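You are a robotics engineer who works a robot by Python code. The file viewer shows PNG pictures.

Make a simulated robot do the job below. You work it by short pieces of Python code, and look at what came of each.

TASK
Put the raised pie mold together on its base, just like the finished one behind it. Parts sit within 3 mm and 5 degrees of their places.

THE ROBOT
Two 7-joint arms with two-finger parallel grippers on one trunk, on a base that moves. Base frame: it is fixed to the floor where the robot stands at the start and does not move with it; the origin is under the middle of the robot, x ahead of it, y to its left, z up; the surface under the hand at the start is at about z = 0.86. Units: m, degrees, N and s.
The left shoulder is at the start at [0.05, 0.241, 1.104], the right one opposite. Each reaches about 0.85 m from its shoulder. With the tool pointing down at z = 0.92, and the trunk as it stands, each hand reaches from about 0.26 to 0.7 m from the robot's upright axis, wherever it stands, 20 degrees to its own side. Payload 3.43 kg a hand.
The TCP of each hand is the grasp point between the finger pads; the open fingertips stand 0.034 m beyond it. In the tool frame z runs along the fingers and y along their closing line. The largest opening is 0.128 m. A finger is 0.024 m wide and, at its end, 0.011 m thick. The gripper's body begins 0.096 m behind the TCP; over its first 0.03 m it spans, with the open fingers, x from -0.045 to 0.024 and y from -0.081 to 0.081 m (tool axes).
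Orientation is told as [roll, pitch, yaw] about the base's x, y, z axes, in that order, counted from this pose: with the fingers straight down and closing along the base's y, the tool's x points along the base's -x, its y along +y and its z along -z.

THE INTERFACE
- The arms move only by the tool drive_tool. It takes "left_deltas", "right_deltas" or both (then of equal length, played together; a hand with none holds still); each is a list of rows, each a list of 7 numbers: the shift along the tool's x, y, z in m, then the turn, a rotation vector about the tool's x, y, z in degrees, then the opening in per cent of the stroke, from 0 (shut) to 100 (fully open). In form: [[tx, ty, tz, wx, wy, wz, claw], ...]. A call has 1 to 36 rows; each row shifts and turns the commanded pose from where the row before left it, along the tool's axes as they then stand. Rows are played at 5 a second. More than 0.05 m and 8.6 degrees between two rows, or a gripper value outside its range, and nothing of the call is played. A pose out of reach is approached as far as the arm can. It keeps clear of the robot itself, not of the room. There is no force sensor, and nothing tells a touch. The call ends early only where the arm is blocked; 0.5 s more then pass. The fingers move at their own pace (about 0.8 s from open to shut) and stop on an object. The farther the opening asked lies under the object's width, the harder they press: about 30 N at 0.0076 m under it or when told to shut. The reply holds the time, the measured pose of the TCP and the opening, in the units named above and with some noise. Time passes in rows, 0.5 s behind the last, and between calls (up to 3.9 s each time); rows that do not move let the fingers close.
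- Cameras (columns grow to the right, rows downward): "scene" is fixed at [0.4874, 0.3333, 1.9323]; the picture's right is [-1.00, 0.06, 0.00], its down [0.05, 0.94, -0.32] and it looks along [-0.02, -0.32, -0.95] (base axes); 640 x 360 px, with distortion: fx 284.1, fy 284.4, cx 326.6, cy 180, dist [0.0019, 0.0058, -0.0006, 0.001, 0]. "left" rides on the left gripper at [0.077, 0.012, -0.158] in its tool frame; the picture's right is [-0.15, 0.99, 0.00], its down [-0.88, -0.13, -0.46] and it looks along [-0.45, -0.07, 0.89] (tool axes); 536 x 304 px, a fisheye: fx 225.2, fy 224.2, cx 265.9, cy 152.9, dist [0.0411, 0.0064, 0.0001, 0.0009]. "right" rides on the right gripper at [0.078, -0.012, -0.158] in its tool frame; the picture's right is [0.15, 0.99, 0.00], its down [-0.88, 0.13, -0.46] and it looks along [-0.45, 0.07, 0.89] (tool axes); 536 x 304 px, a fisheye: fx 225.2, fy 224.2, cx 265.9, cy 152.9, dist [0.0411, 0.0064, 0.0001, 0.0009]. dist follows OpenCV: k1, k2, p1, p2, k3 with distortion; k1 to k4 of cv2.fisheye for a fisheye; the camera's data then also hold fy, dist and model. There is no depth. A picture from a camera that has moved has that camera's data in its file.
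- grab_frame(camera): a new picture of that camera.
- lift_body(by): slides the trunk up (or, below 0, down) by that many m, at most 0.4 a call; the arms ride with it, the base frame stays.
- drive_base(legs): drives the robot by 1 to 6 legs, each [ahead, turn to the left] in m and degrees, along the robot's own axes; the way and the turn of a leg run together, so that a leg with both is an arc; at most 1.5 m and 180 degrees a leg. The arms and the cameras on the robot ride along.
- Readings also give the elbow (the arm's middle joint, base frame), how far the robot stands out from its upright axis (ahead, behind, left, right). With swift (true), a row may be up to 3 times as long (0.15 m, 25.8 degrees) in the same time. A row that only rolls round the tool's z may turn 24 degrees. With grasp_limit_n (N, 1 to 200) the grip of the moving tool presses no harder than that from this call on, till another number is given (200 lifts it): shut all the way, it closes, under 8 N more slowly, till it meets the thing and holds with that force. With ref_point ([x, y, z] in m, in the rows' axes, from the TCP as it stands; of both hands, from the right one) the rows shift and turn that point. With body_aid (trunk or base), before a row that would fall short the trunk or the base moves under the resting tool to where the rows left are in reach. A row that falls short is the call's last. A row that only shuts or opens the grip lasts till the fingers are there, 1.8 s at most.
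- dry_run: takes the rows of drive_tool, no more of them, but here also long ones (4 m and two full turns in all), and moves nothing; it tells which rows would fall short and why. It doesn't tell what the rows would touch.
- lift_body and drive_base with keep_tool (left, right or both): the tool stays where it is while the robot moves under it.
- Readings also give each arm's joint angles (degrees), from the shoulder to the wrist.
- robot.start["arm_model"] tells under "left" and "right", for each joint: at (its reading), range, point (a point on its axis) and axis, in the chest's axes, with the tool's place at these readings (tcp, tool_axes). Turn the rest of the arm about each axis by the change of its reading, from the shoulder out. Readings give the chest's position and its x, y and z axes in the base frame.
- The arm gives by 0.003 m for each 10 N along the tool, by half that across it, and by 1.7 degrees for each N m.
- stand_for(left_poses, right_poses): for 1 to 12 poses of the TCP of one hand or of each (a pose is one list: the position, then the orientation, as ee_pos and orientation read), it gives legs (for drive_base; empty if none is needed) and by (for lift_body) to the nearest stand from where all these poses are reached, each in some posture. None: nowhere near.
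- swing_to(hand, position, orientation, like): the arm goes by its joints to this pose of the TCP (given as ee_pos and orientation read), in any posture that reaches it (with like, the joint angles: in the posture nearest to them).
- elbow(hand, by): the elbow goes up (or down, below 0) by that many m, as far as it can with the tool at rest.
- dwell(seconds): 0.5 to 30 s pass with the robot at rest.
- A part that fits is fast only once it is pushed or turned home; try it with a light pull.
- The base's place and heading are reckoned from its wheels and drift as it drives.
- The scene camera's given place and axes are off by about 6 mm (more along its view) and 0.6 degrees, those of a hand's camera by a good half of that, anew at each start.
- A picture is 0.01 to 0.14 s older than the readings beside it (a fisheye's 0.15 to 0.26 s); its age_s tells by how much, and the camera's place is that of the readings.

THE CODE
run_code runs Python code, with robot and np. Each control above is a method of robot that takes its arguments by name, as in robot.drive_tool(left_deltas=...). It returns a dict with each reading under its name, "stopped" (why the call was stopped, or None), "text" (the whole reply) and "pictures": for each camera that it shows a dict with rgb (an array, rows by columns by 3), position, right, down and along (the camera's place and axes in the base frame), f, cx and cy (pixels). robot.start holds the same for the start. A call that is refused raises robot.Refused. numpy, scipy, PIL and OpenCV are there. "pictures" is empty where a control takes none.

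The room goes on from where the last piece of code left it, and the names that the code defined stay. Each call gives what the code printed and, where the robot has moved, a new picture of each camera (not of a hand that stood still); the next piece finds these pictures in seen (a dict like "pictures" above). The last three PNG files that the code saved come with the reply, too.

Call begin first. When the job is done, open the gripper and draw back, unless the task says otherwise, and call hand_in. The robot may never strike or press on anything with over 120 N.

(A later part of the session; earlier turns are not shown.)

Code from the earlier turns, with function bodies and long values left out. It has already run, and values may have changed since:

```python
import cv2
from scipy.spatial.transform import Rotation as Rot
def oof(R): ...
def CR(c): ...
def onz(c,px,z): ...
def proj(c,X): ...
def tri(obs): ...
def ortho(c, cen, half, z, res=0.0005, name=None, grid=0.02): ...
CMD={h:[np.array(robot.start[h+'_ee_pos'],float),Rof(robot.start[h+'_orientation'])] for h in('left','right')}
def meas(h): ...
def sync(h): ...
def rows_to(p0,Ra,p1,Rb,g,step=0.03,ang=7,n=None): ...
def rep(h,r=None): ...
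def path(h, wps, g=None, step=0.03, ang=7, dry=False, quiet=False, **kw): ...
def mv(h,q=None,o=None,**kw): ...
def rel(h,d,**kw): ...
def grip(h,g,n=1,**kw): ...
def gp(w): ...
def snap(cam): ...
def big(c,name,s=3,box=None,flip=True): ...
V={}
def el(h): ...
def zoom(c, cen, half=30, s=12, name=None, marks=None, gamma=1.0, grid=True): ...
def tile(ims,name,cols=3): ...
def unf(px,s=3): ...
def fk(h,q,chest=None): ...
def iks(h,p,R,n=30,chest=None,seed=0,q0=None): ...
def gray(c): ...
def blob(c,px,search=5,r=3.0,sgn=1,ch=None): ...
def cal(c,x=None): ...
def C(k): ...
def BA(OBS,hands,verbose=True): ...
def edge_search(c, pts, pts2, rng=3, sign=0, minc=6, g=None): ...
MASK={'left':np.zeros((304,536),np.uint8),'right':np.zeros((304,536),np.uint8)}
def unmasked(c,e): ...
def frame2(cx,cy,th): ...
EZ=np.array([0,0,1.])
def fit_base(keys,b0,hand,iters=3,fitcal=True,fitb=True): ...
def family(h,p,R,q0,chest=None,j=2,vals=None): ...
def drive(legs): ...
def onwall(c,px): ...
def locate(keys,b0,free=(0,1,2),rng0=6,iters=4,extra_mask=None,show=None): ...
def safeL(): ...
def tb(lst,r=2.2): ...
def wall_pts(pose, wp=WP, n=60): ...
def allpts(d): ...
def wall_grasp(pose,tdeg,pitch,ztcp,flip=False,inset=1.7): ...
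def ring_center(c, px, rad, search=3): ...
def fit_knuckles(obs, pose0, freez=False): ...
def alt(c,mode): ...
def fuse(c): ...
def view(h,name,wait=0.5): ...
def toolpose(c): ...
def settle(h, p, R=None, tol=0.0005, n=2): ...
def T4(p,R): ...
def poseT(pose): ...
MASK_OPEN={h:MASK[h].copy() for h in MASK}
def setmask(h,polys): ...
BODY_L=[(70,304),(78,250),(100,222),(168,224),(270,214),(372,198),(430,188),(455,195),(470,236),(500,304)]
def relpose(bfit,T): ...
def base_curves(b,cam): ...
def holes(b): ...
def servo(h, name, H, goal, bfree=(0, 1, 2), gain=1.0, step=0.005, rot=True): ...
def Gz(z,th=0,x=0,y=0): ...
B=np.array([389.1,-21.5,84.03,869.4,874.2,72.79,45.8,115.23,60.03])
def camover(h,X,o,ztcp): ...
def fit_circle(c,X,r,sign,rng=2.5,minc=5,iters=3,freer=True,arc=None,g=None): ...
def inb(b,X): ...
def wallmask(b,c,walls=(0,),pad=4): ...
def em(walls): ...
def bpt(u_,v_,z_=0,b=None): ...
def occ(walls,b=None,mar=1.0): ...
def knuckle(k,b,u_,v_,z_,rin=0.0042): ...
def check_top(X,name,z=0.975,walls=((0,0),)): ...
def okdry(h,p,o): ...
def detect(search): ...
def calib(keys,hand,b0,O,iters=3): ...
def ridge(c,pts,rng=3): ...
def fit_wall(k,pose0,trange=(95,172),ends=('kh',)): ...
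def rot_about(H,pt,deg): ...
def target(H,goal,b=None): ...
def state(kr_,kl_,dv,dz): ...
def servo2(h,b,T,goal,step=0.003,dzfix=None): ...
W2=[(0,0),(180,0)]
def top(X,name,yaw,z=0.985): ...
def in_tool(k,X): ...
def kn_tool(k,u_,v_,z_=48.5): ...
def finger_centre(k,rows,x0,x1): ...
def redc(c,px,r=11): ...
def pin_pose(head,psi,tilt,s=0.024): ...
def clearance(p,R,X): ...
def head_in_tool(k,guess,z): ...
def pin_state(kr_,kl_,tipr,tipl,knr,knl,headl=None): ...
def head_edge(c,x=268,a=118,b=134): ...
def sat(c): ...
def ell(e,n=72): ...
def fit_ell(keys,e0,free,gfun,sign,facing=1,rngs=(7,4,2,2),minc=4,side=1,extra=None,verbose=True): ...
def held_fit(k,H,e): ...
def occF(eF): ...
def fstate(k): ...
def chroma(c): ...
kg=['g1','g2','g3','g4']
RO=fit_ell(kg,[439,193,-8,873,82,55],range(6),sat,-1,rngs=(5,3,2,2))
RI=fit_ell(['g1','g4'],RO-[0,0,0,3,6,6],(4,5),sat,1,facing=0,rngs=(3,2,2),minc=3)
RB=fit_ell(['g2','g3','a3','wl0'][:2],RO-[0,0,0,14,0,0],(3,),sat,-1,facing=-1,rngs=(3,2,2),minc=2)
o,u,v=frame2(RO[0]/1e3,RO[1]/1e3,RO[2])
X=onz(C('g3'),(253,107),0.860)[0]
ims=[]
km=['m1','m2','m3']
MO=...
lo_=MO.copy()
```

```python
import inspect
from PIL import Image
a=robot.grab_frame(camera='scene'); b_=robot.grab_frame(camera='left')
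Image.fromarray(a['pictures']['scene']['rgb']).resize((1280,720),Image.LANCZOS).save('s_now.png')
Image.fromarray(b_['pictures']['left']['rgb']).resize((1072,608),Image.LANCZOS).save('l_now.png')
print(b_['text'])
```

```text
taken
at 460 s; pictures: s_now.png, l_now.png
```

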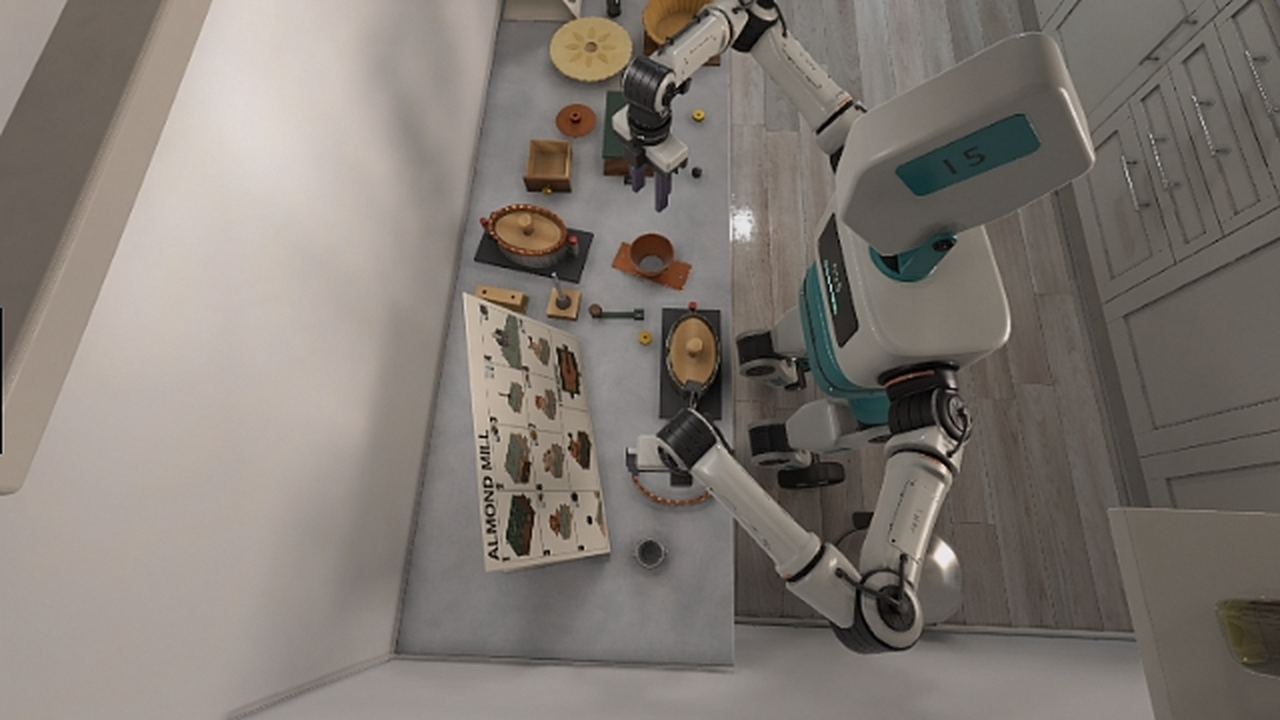

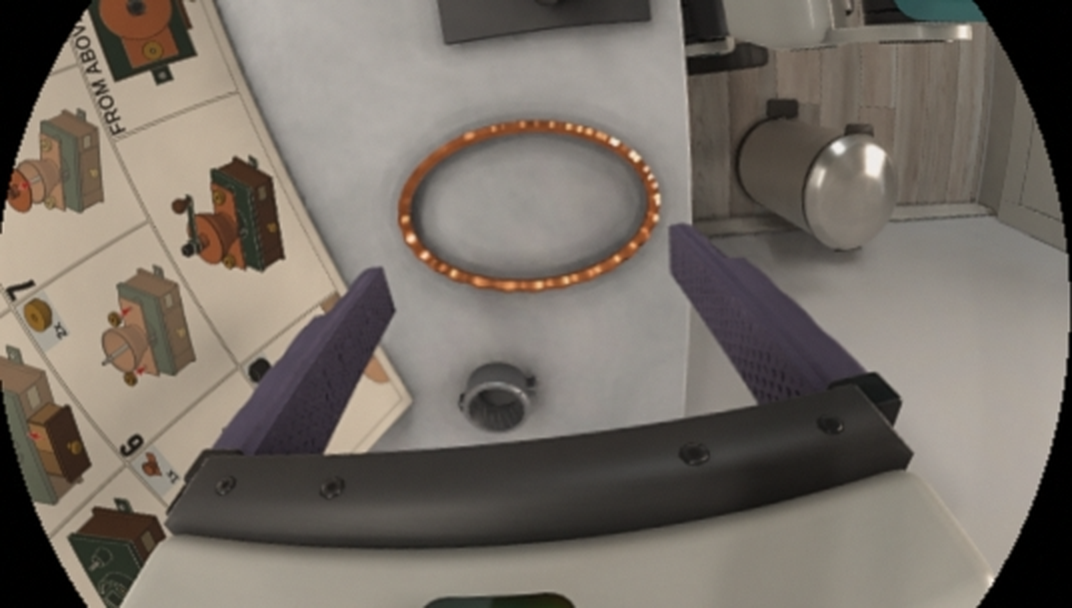

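```python
if okdry('left',[0.439,0.195,0.99],[0,0,40]):
    mv('left',[0.439,0.195,0.99],[0,0,40]); print(el('left'),safeL())
if safeL() and okdry('left',[0.439,0.195,0.99],[0,0,-9.4]):
    mv('left',[0.439,0.195,0.99],[0,0,-9.4]); print(el('left'),safeL())
view('left','rg1')
print(RO)
e1=fit_ell(['rg1'],RO,(0,1,2),sat,-1)
big(C('rg1'),'rg1.png')
```

```text
left t 461.7 pos [0.4376, 0.1933, 0.9896] ori [-0.2, -0.1, 39.6] gap 0.1279 err mm [-1.4 -1.7 -0.4] stopped None
  elbow [0.2362, 0.4158, 1.1974] q [119.3, 53.9, -104.1, 107.5, -70.9, 94.2, -88.7] out [0.491, 0.28, 0.547, 0.521] chest [0.0169, -0.0662, 1.103]
None True
left t 463.7 pos [0.439, 0.1944, 0.9889] ori [0.1, -0.1, -9.8] gap 0.1279 err mm [ 0.  -0.6 -1.1] stopped None
  elbow [0.2425, 0.4171, 1.1873] q [116.6, 54.2, -100.3, 107.4, -72.0, 96.3, -137.5] out [0.491, 0.28, 0.547, 0.521] chest [0.0176, -0.0656, 1.1003]
None True
[439.285  195.2847  -9.5896 873.5865  81.834   54.7734]
['rg1'] [439.14 194.99  -9.69 873.59  81.83  54.77] med 0.13 n 70
at 464 s; pictures: scene, left, rg1.png
```

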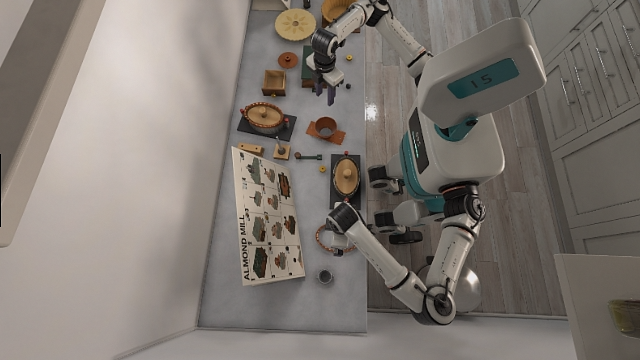

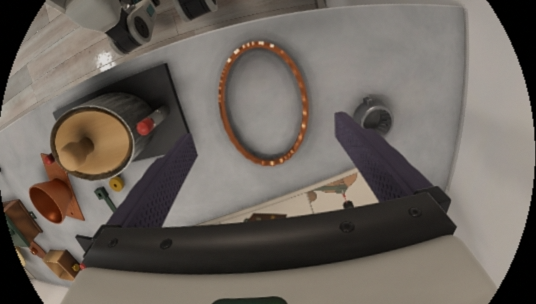

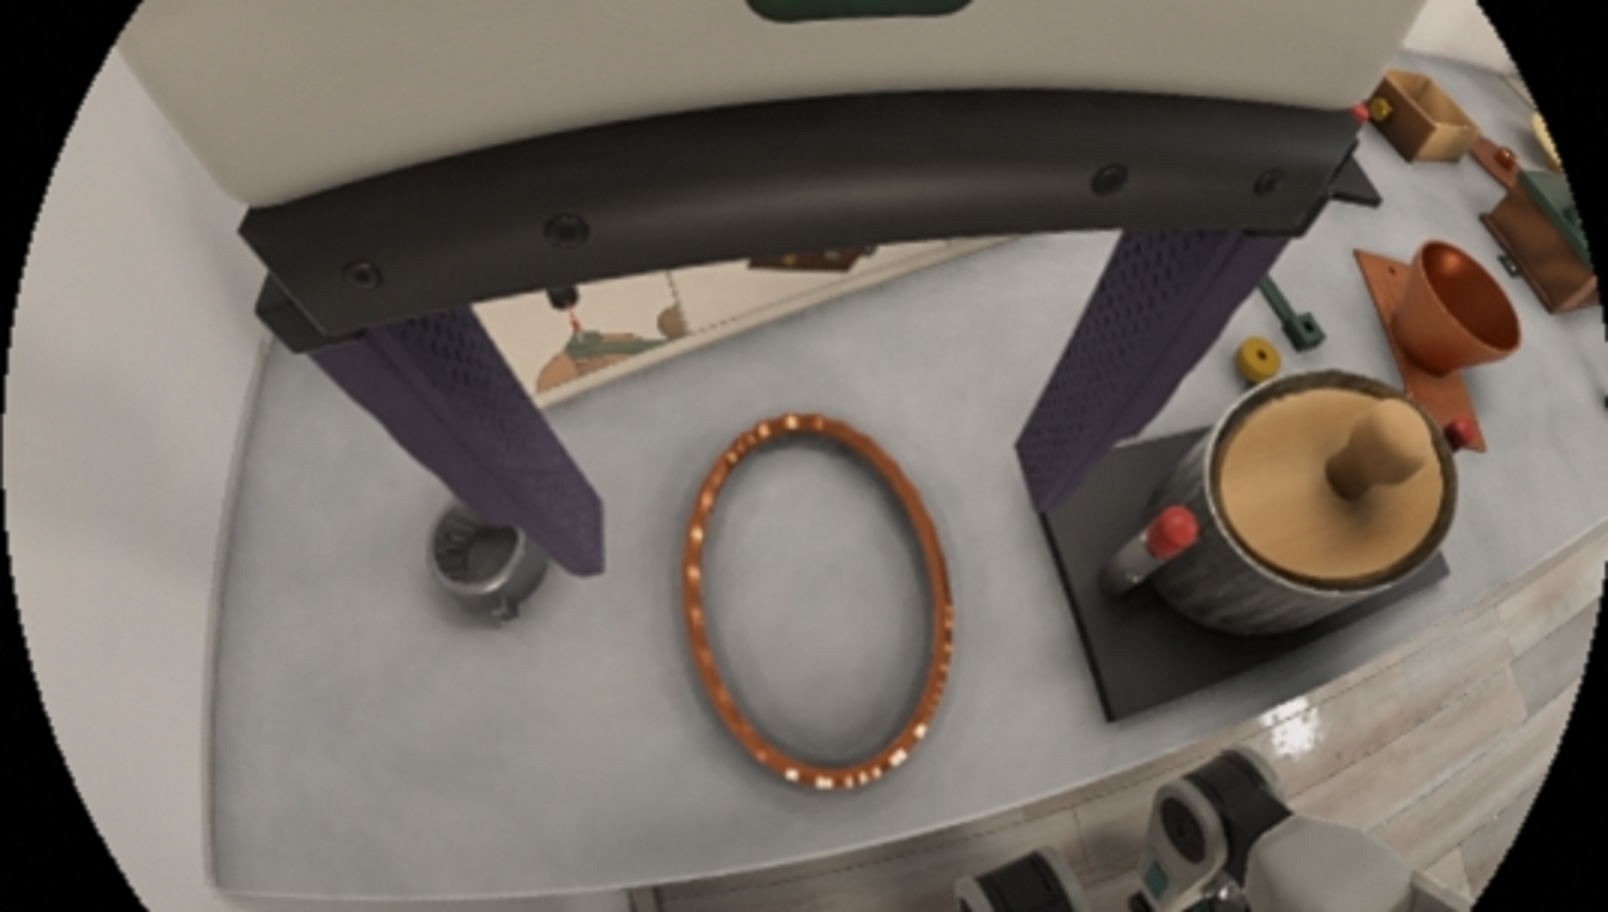

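```python
mv('left',[0.4392,0.1952,0.925],[0,0,-9.5],step=0.02); print(safeL())
view('left','rg2')
e2=fit_ell(['rg2'],e1,(0,1,2),sat,-1)
print(toolpose(V['rg2'])[0], oof(toolpose(V['rg2'])[1]))
e12=fit_ell(['rg1','rg2'],e1,(0,1,2,3,4,5),sat,-1)
big(C('rg2'),'rg2.png')
```

```text
left t 465.4 pos [0.437, 0.1949, 0.9249] ori [0.2, -0.2, -9.7] gap 0.1279 err mm [-2.2 -0.3 -0.1] stopped None
True
['rg2'] [438.38 195.18  -9.65 873.59  81.83  54.77] med 0.17 n 71
[0.4376 0.1948 0.9247] [ 0.1978 -0.1832 -9.7071]
['rg1', 'rg2'] [439.19 194.95  -9.71 872.05  82.56  55.06] med 0.22 n 141
at 466 s; pictures: scene, left, rg2.png
```

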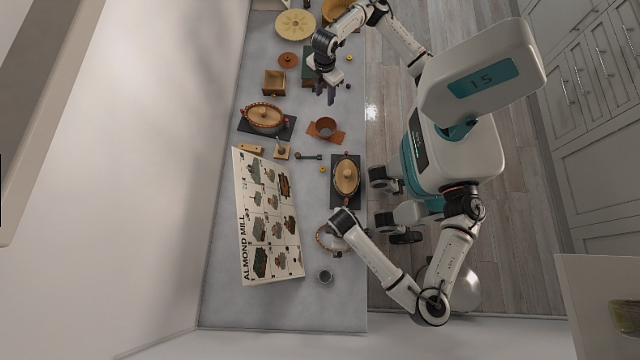

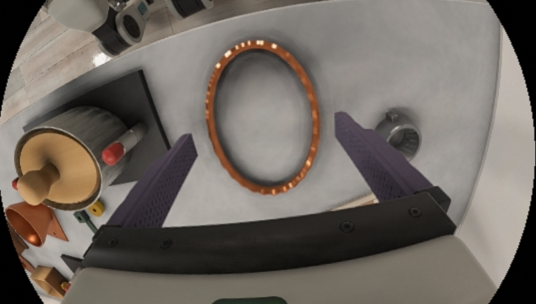

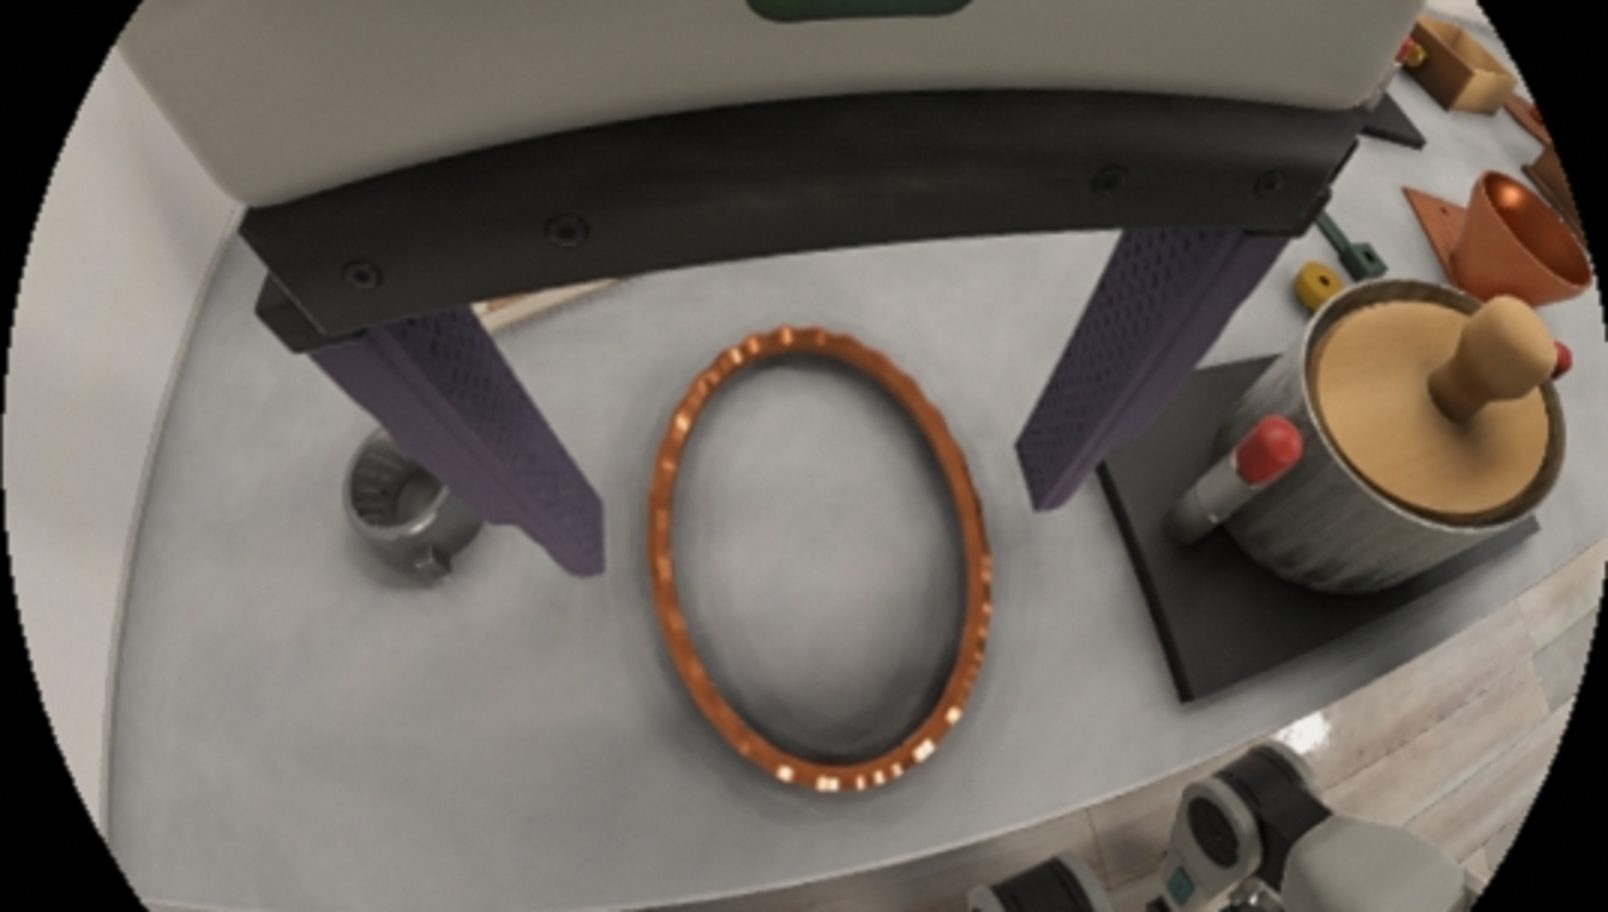

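```python
mv('left',[0.4402,0.1953,0.8965],[0,0,-9.5],step=0.01); print(safeL())
view('left','rg3')
e3=fit_ell(['rg3'],e12,(0,1,2),sat,-1)
print(toolpose(V['rg3'])[0], oof(toolpose(V['rg3'])[1]))
e123=fit_ell(['rg1','rg2','rg3'],e12,(0,1,2,3,4,5),sat,-1)
big(C('rg3'),'rg3.png')
```

```text
left t 466.8 pos [0.4397, 0.1946, 0.8966] ori [0.2, -0.1, -9.8] gap 0.1279 err mm [-0.5 -0.7  0.1] stopped None
True
['rg3'] [439.52 195.01  -9.68 872.05  82.56  55.06] med 0.34 n 69
[0.4397 0.1948 0.897 ] [ 0.1757 -0.1725 -9.736 ]
['rg1', 'rg2', 'rg3'] [438.49 195.22  -9.74 874.69  81.63  54.47] med 0.26 n 210
at 467 s; pictures: scene, left, rg3.png
```

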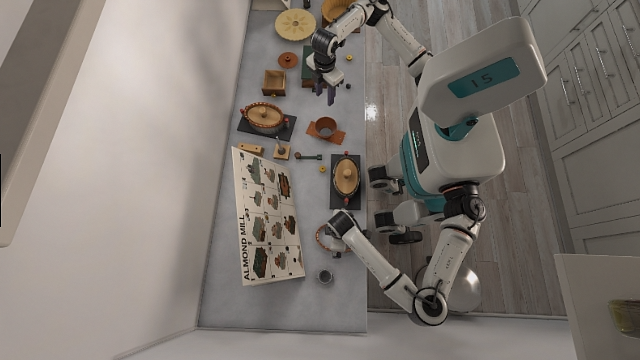

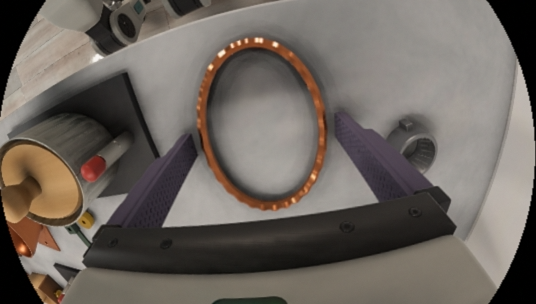

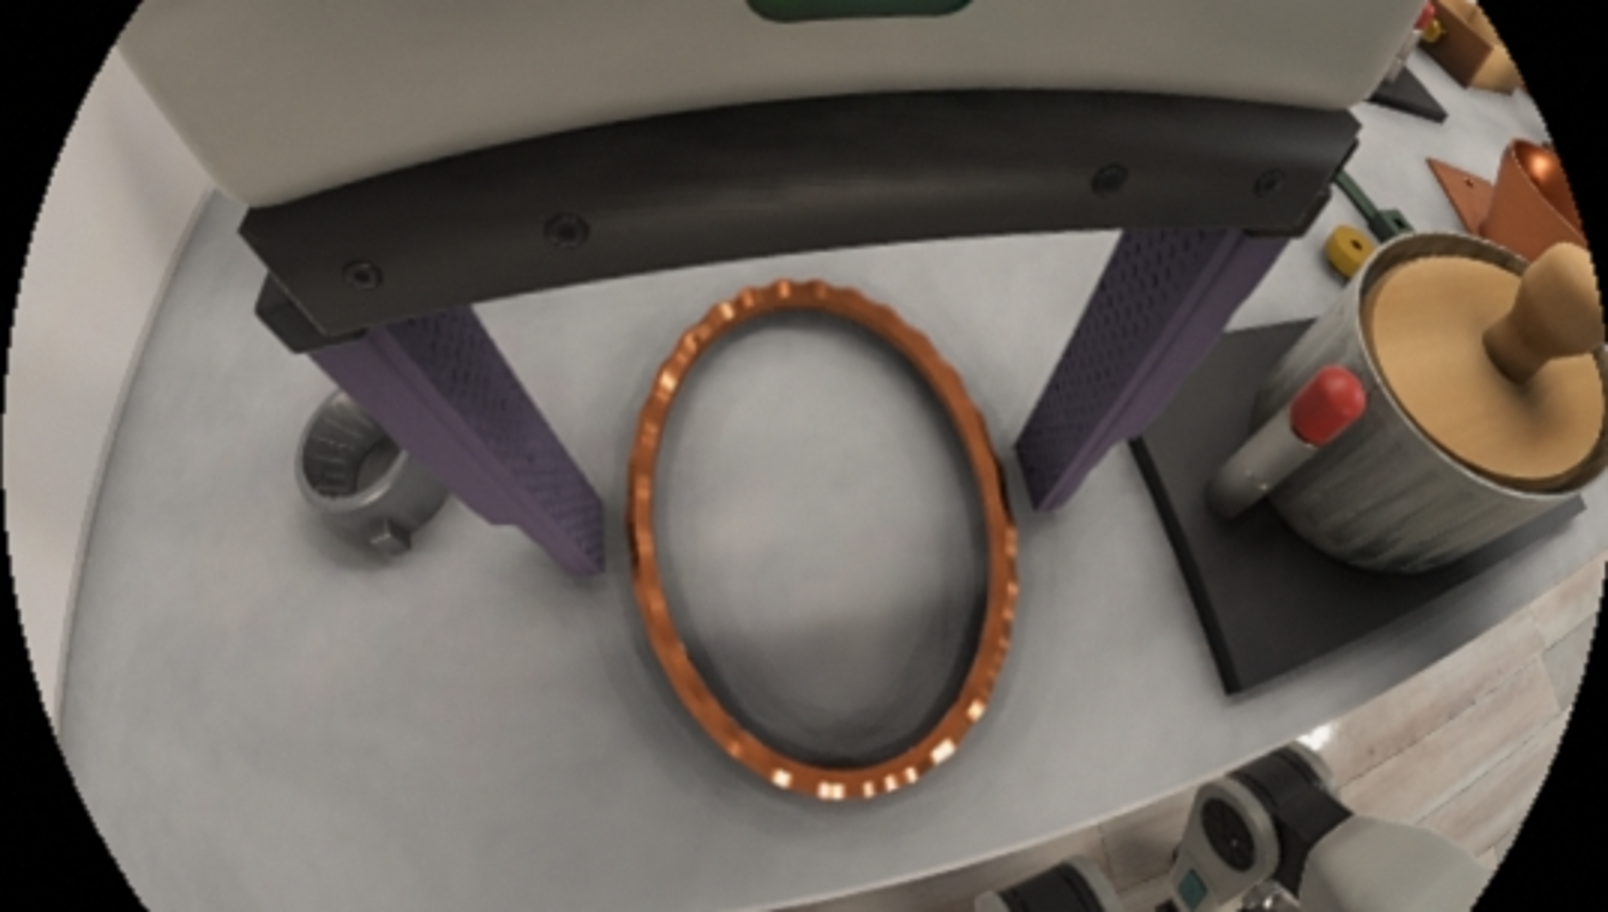

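```python
grip('left',gp(0.114),2)
grip('left',gp(0.095),3,grasp_limit_n=20)
view('left','rg4')
print(toolpose(V['rg4'])[0], oof(toolpose(V['rg4'])[1]))
big(C('rg4'),'rg4.png')
```

```text
left t 468.0 pos [0.4398, 0.1944, 0.897] ori [0.2, -0.2, -9.8] gap 0.114 err mm [-0.4 -0.9  0.5] stopped None
left t 469.2 pos [0.4398, 0.1944, 0.8969] ori [0.2, -0.2, -9.7] gap 0.1099 err mm [-0.4 -0.9  0.4] stopped None
[0.4397 0.1949 0.8969] [ 0.1773 -0.1739 -9.6796]
at 470 s; pictures: scene, left, rg4.png
```

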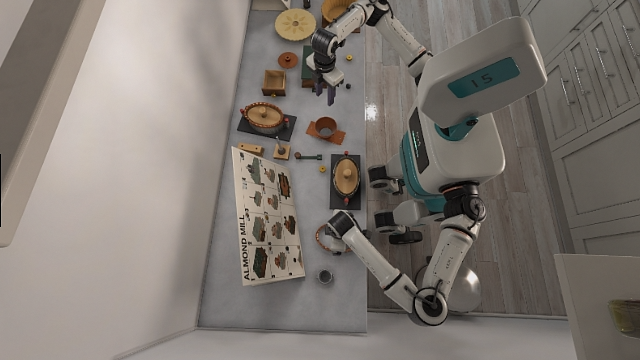

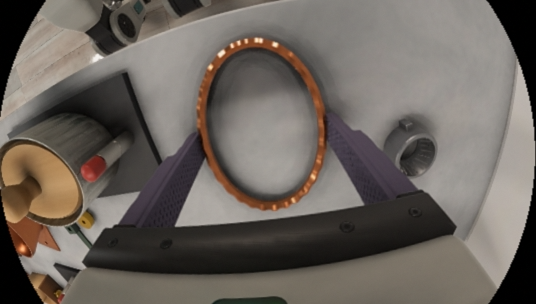

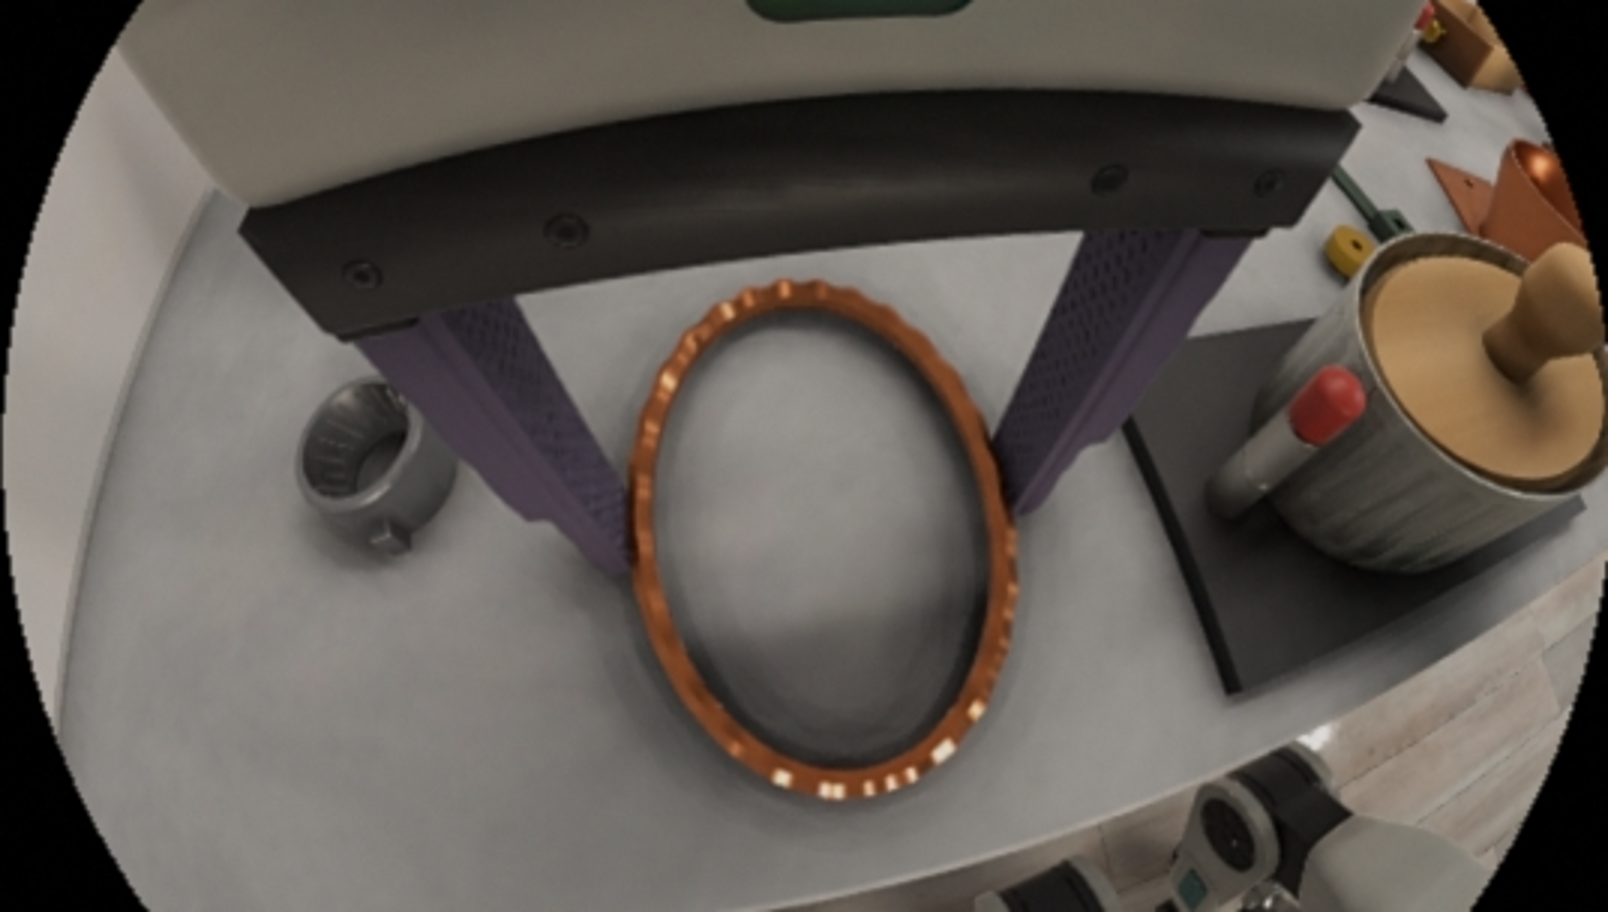

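```python
print(BODY_L)
ER=np.array([439.0,195.1,-9.7,873.8,81.9,54.8])
e4=fit_ell(['rg4'],ER,(0,1,2),sat,-1)
e4b=fit_ell(['rg4'],e4,(0,1,2,3),sat,-1)
e4c=fit_ell(['rg4'],e4,(0,1,2,4,5),sat,-1)
HR=np.linalg.inv(T4(*toolpose(V['rg4'])))@poseT([e4[0],e4[1],e4[2],858.7]); print(np.round(HR,4))
rel('left',[0,0,0.02],step=0.005)
view('left','rg5')
e5=held_fit('rg5',HR,e4);print(e5)
e5f=fit_ell(['rg5'],e5,(0,1,2),sat,-1);e5g=fit_ell(['rg5'],e5,(0,1,2,3),sat,-1)
d=np.abs(V['rg5']['rgb'].astype(int)-V['rg4']['rgb']).astype(np.uint8)
tile([zoom(C('rg4'),(262,125),(90,100),4,marks=proj(C('rg4'),ell(e4)[0])),zoom(C('rg5'),(262,125),(90,100),4,marks=proj(C('rg5'),ell(e5)[0]))],'rg45.png',2)
```

```text
[(70, 304), (78, 250), (100, 222), (168, 224), (270, 214), (372, 198), (430, 188), (455, 195), (470, 236), (500, 304)]
['rg4'] [438.96 195.15  -9.7  873.8   81.9   54.8 ] med 0.27 n 67
['rg4'] [438.94 195.16  -9.71 874.13  81.9   54.8 ] med 0.25 n 67
['rg4'] [439.09 195.11  -9.72 873.8   82.14  54.83] med 0.31 n 67
[[-1.     -0.0003 -0.003   0.0009]
 [-0.0003  1.      0.0031  0.    ]
 [ 0.003   0.0031 -1.      0.0382]
 [ 0.      0.      0.      1.    ]]
left t 471.0 pos [0.4389, 0.1939, 0.9166] ori [0.2, -0.2, -9.8] gap 0.1099 err mm [-1.3 -1.4  0.1] stopped None
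[437.9836 195.3439  -9.685  892.8484  81.9     54.8   ]
['rg5'] [438.11 195.34  -9.6  892.85  81.9   54.8 ] med 0.25 n 66
['rg5'] [438.1  195.34  -9.61 892.96  81.9   54.8 ] med 0.25 n 66
at 471 s; pictures: scene, left, rg45.png
```

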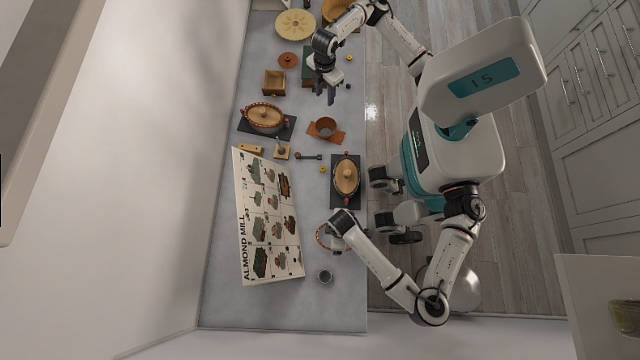

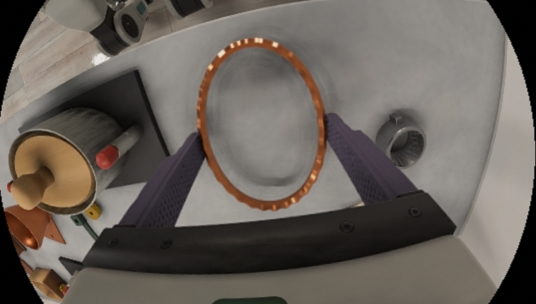

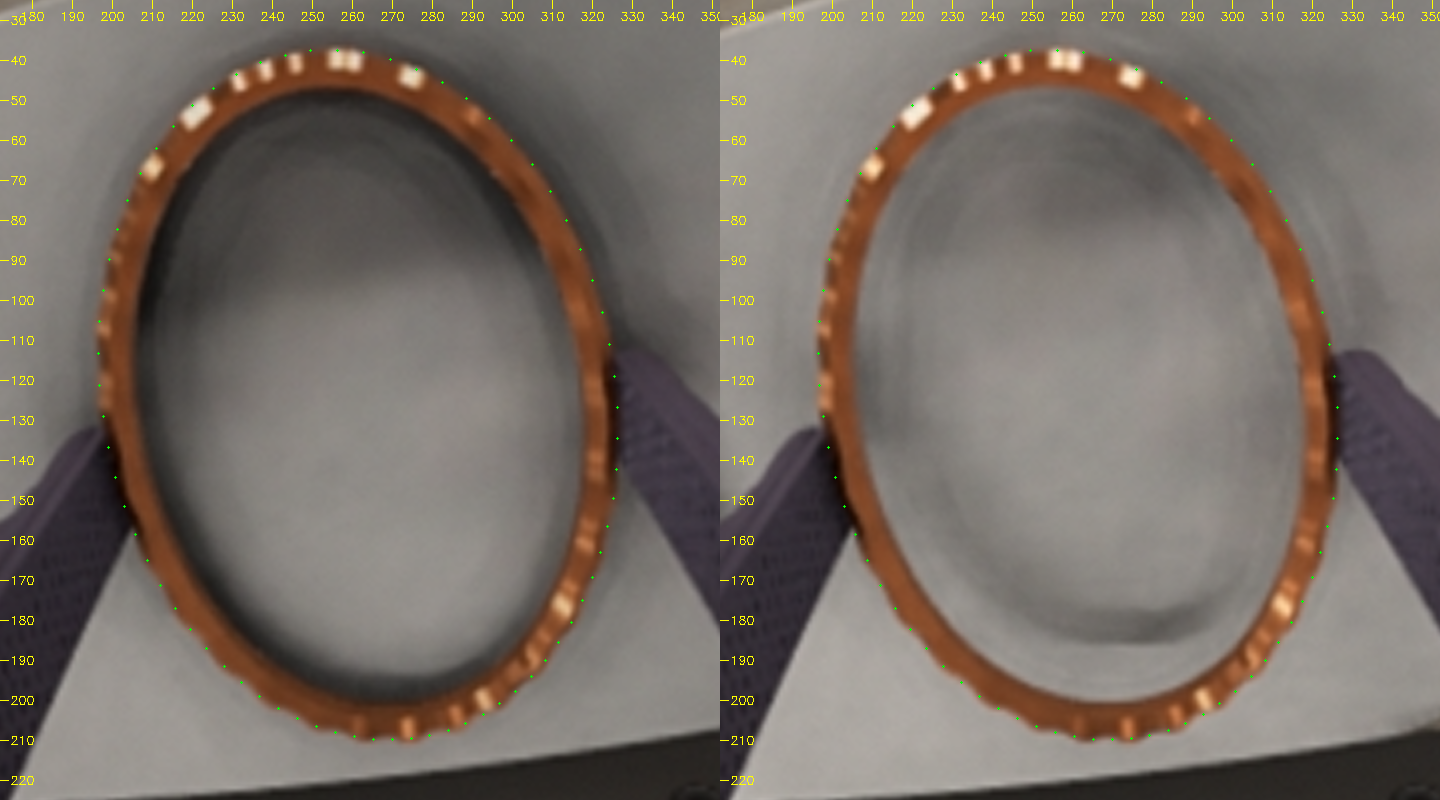

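```python
mv('left',[0.44,0.195,1.035],None,step=0.02);print(safeL())
if okdry('left',[0.43,0.12,1.035],[0,0,60]):
    mv('left',[0.43,0.12,1.035],[0,0,60],step=0.02,ang=5);print(safeL());el('left')
p,R=target(HR,Gz(0.125,0,0,0)) if False else (None,None)
```

```text
left t 473.1 pos [0.4397, 0.1943, 1.0332] ori [0.2, -0.2, -9.7] gap 0.1099 err mm [-0.3 -0.7 -1.8] stopped None
True
left t 476.2 pos [0.4281, 0.1183, 1.0327] ori [0.1, 0.0, 59.5] gap 0.1099 err mm [-1.9 -1.7 -2.3] stopped None
True
  elbow [0.2646, 0.3691, 1.2439] q [125.8, 41.4, -104.0, 104.7, -62.0, 93.6, -60.2] out [0.491, 0.28, 0.498, 0.521] chest [0.0178, -0.0637, 1.1031]
at 476 s; pictures: scene, left
```

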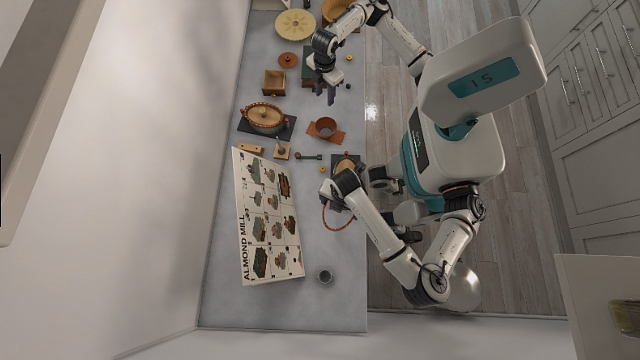

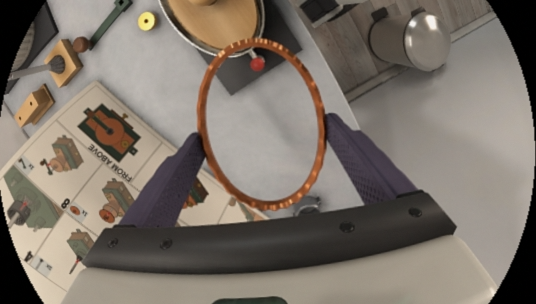

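```python
p,R=target(HR,Gz(126));print(p,oof(R))
if okdry('left',p,R):
    mv('left',p,R,step=0.02,ang=5);print(safeL());el('left')
view('left','ro1')
big(C('ro1'),'ro1.png')
print(B,W2)
```

```text
[ 0.3892 -0.0216  1.0332] [ 0.1773 -0.1739 84.0663]
left t 478.3 pos [0.3868, -0.0235, 1.0328] ori [0.2, 0.1, 83.6] gap 0.1099 err mm [-2.4 -1.9 -0.4] stopped None
True
  elbow [0.3027, 0.2643, 1.2832] q [128.0, 19.9, -102.3, 102.6, -54.7, 84.8, -19.8] out [0.491, 0.28, 0.387, 0.521] chest [0.0179, -0.0644, 1.1042]
[389.   -22.35  84.05 869.   874.2   72.79  45.8  115.23  60.03] [(0, 0), (180, 0)]
at 479 s; pictures: scene, left, ro1.png
```

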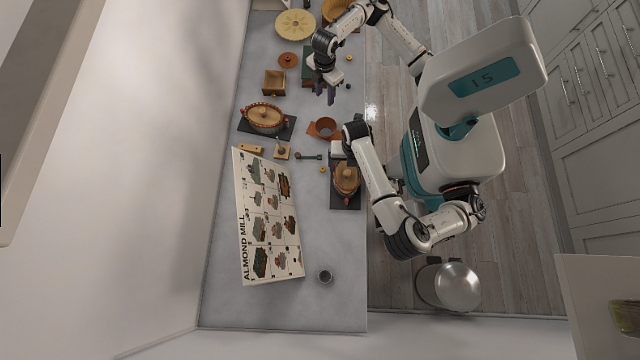

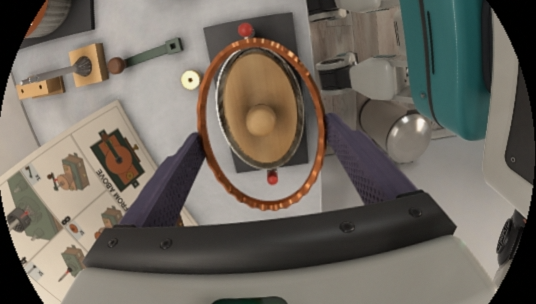

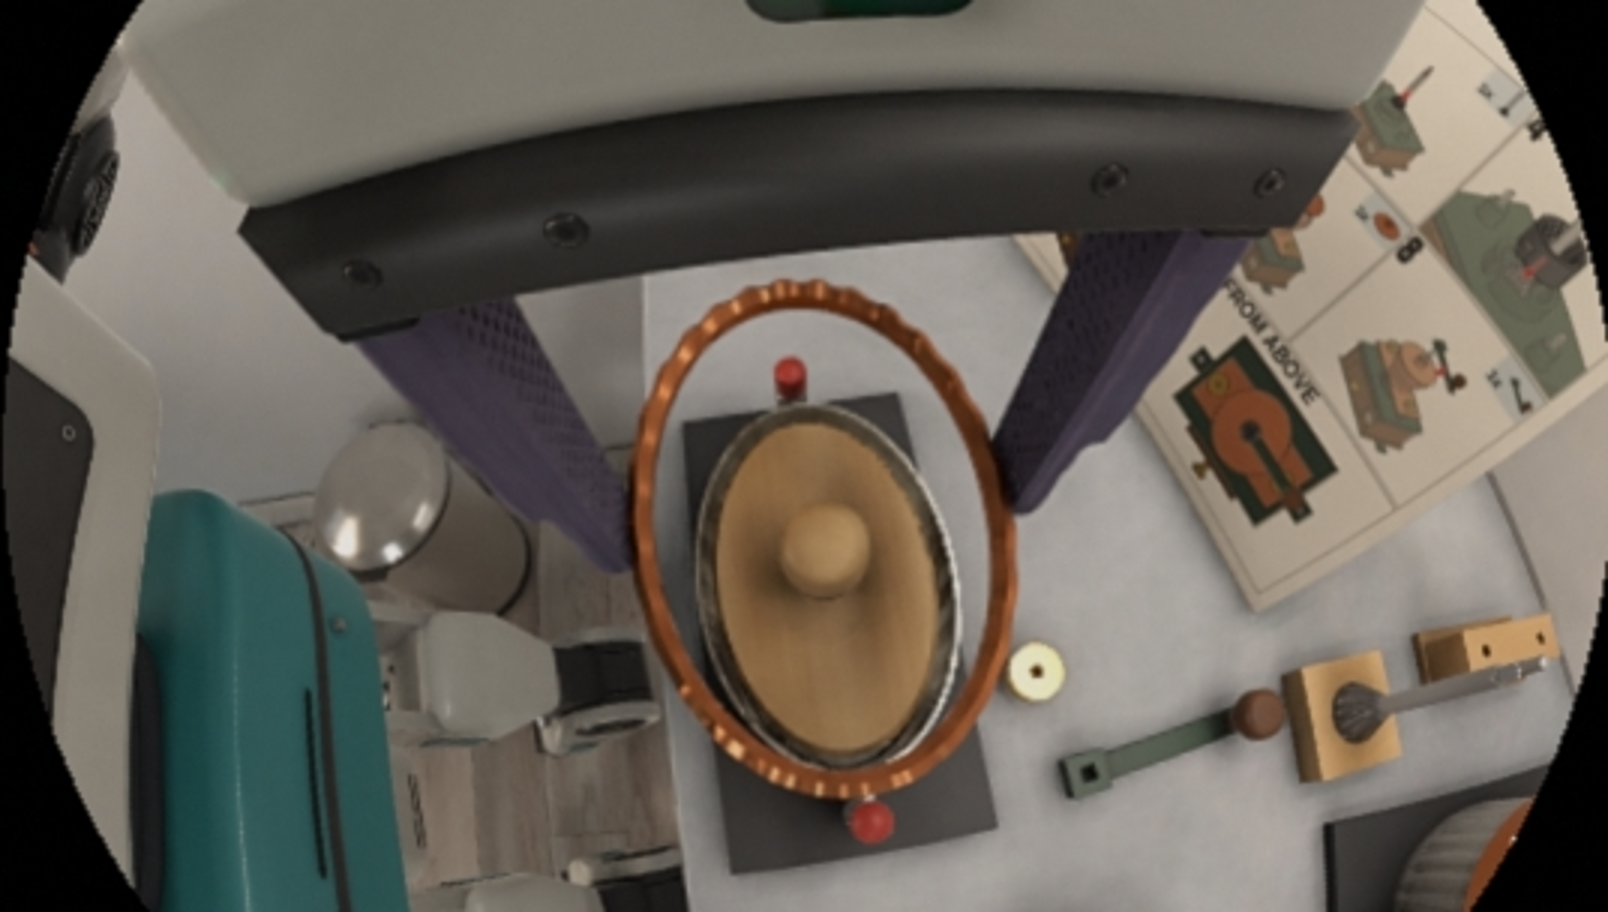

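```python
def ringmask():
    c=C('rg5');m=np.zeros((304,536),np.uint8)
    eo=e5.copy();ei=e5.copy();ei[4:]=[74,47];ei[3]-=3
    cv2.fillPoly(m,[proj(c,ell(eo)[0]).round().astype(np.int32)],1);cv2.fillPoly(m,[proj(c,ell(ei)[0]).round().astype(np.int32)],0)
    for p in (BODY_L,[(118,226),(160,162),(197,129),(208,156),(172,226)],[(322,112),(336,110),(370,138),(420,192),(360,206),(324,144)]): cv2.fillPoly(m,[np.array(p,np.int32)],1)
    return cv2.dilate(m,np.ones((5,5),np.uint8))
MASK['left']=ringmask()
def occW(k,j,X,e):
    c=C(k);m=np.zeros((304,536),np.uint8)
    hi=np.array([B[0],B[1],B[2],B[3]+65,79,52]);lo_=hi.copy();lo_[3]=B[3]
    cv2.fillConvexPoly(m,cv2.convexHull(np.vstack([proj(c,ell(hi)[0]),proj(c,ell(lo_)[0])]).round().astype(np.int32)),1)
    for s in(1,-1):
        a_,b2=proj(c,np.array([bpt(s*95,0,0),bpt(s*95,0,66)])).round().astype(int);cv2.line(m,tuple(a_.tolist()),tuple(b2.tolist()),1,18)
    m=cv2.dilate(m,np.ones((7,7),np.uint8))
    return (m[np.clip(e[:,1].round().astype(int),0,303),np.clip(e[:,0].round().astype(int),0,535)]==0)&(j>0)
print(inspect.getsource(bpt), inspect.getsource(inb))
def ringstate(k,show=None):
    c=C(k);T=T4(*toolpose(V[k]))@HR
    e=held_fit(k,HR,e4)
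    b=locate([k],B,(0,1,2,3),extra_mask=occW,rng0=4,show=show)
    print('ring in plate (plate edges)',relpose(b,T))
    b3=locate([k],B,(0,1,2),extra_mask=occW,rng0=4)
    print('ring in plate (z fixed)',relpose(b3,T))
    Ps=[]
    for s in (1,-1):
        px=redc2(c,proj(c,bpt(s*95,0,61)[None])[0]);Ps.append(onz(c,px,(B[3]+61)/1e3))
    Ps=np.array(Ps).reshape(2,3);m=Ps.mean(0);d=Ps[0]-Ps[1]
    bp=[m[0]*1e3,m[1]*1e3,np.degrees(np.arctan2(d[1],d[0])),B[3]]
    print('pins',np.round(bp,2),'dist',np.linalg.norm(d)*1e3,'ring in pins',relpose(bp,T))
    return b,T
def redc2(c,px,r=12):
    im=c['rgb'].astype(np.float32);w=(im[...,0]-im[...,1])/(im[...,0]+im[...,1]+10);w=w*(im[...,1]-im[...,2]<0.13*im[...,0]+3)
    x,y=int(round(px[0])),int(round(px[1]));sub=w[y-r:y+r+1,x-r:x+r+1];m=np.clip((sub-0.5*sub.max())/(0.15*sub.max())+0.5,0,1)
    yy,xx=np.mgrid[y-r:y+r+1,x-r:x+r+1];return np.array([(m*xx).sum(),(m*yy).sum()])/m.sum()
b,T=ringstate('ro1','ro1f.png')
```

```text
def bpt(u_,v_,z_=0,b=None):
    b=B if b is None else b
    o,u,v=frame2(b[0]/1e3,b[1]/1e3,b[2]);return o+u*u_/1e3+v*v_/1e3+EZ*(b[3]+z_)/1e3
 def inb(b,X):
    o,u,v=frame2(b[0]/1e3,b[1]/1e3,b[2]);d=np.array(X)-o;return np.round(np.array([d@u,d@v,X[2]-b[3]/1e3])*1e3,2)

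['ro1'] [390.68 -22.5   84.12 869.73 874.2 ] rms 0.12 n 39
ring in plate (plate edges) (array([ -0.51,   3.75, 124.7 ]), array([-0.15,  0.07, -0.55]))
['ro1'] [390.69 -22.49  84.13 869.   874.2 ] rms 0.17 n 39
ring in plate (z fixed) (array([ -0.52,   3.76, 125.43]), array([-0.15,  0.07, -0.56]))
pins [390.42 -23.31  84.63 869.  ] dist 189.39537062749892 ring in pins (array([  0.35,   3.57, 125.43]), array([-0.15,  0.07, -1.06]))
at 479 s; pictures: ro1f.png
```

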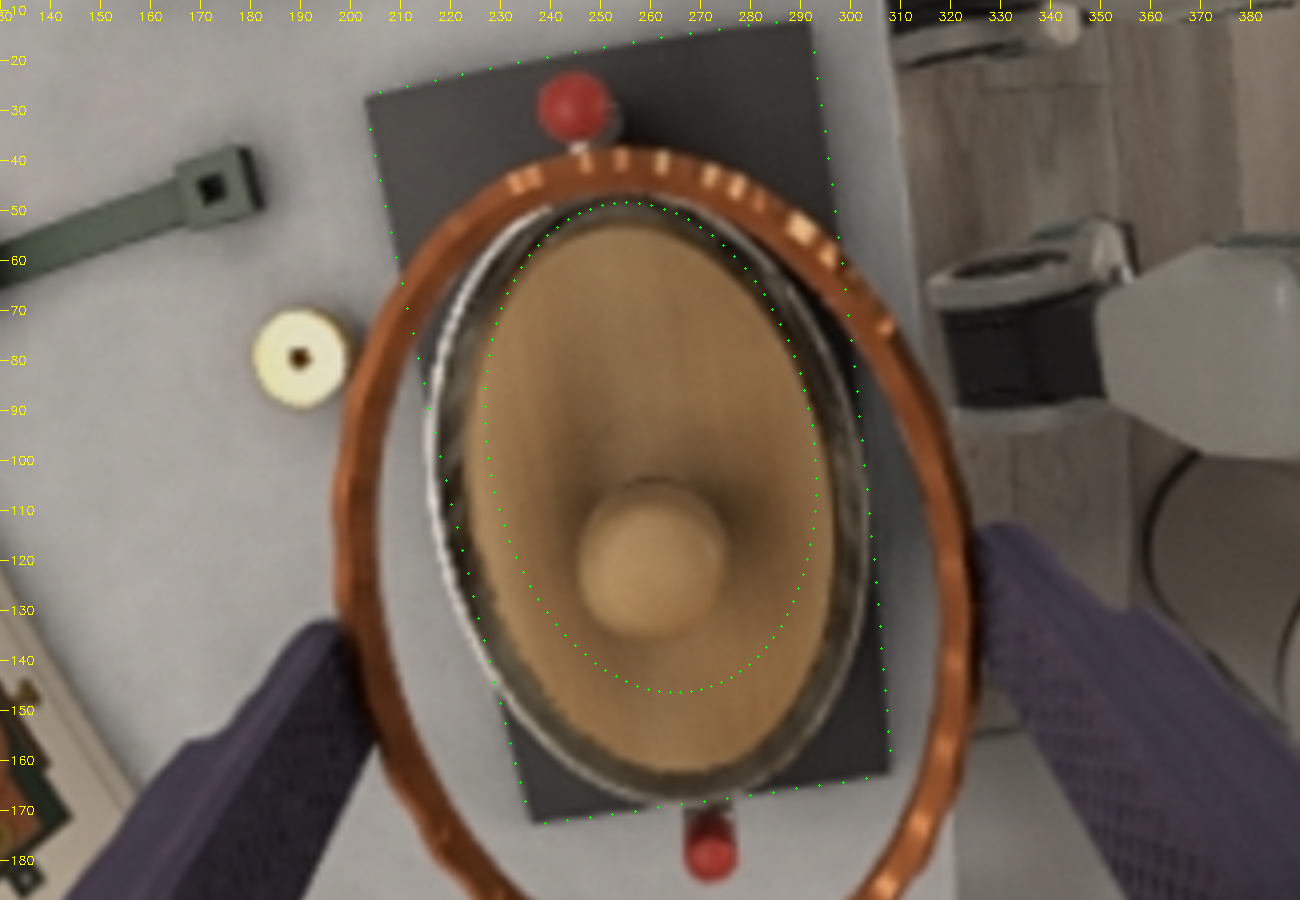

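```python
def corr(du,dv,dz,dth,step=0.005):
    p,R=CMD['left'];o,u,v=frame2(B[0]/1e3,B[1]/1e3,B[2])
    mv('left',p+(u*du+v*dv+EZ*dz)/1e3,Rot.from_euler('z',dth,degrees=True).as_matrix()@R,step=step)
corr(0,-3.3,-20,0.7);corr(0,0,-24,0)
view('left','ro2')
b,T=ringstate('ro2','ro2f.png')
```

```text
left t 480.2 pos [0.3915, -0.0227, 1.0119] ori [0.1, -0.2, 84.6] gap 0.1099 err mm [-1.  -0.7 -1.3] stopped None
left t 481.7 pos [0.3907, -0.0221, 0.9887] ori [0.0, -0.1, 84.6] gap 0.1099 err mm [-1.8 -0.1 -0.5] stopped None
['ro2'] [390.18 -22.02  84.11 869.43 874.2 ] rms 0.11 n 31
ring in plate (plate edges) (array([-0.58, -1.39, 80.37]), array([-0.13,  0.05,  0.41]))
['ro2'] [390.17 -22.08  84.11 869.   874.2 ] rms 0.13 n 31
ring in plate (z fixed) (array([-0.53, -1.4 , 80.81]), array([-0.13,  0.05,  0.4 ]))
pins [389.61 -24.9   84.68 869.  ] dist 185.52674331917575 ring in pins (array([ 2.32, -1.68, 80.81]), array([-0.13,  0.05, -0.17]))
at 482 s; pictures: scene, left, ro2f.png
```

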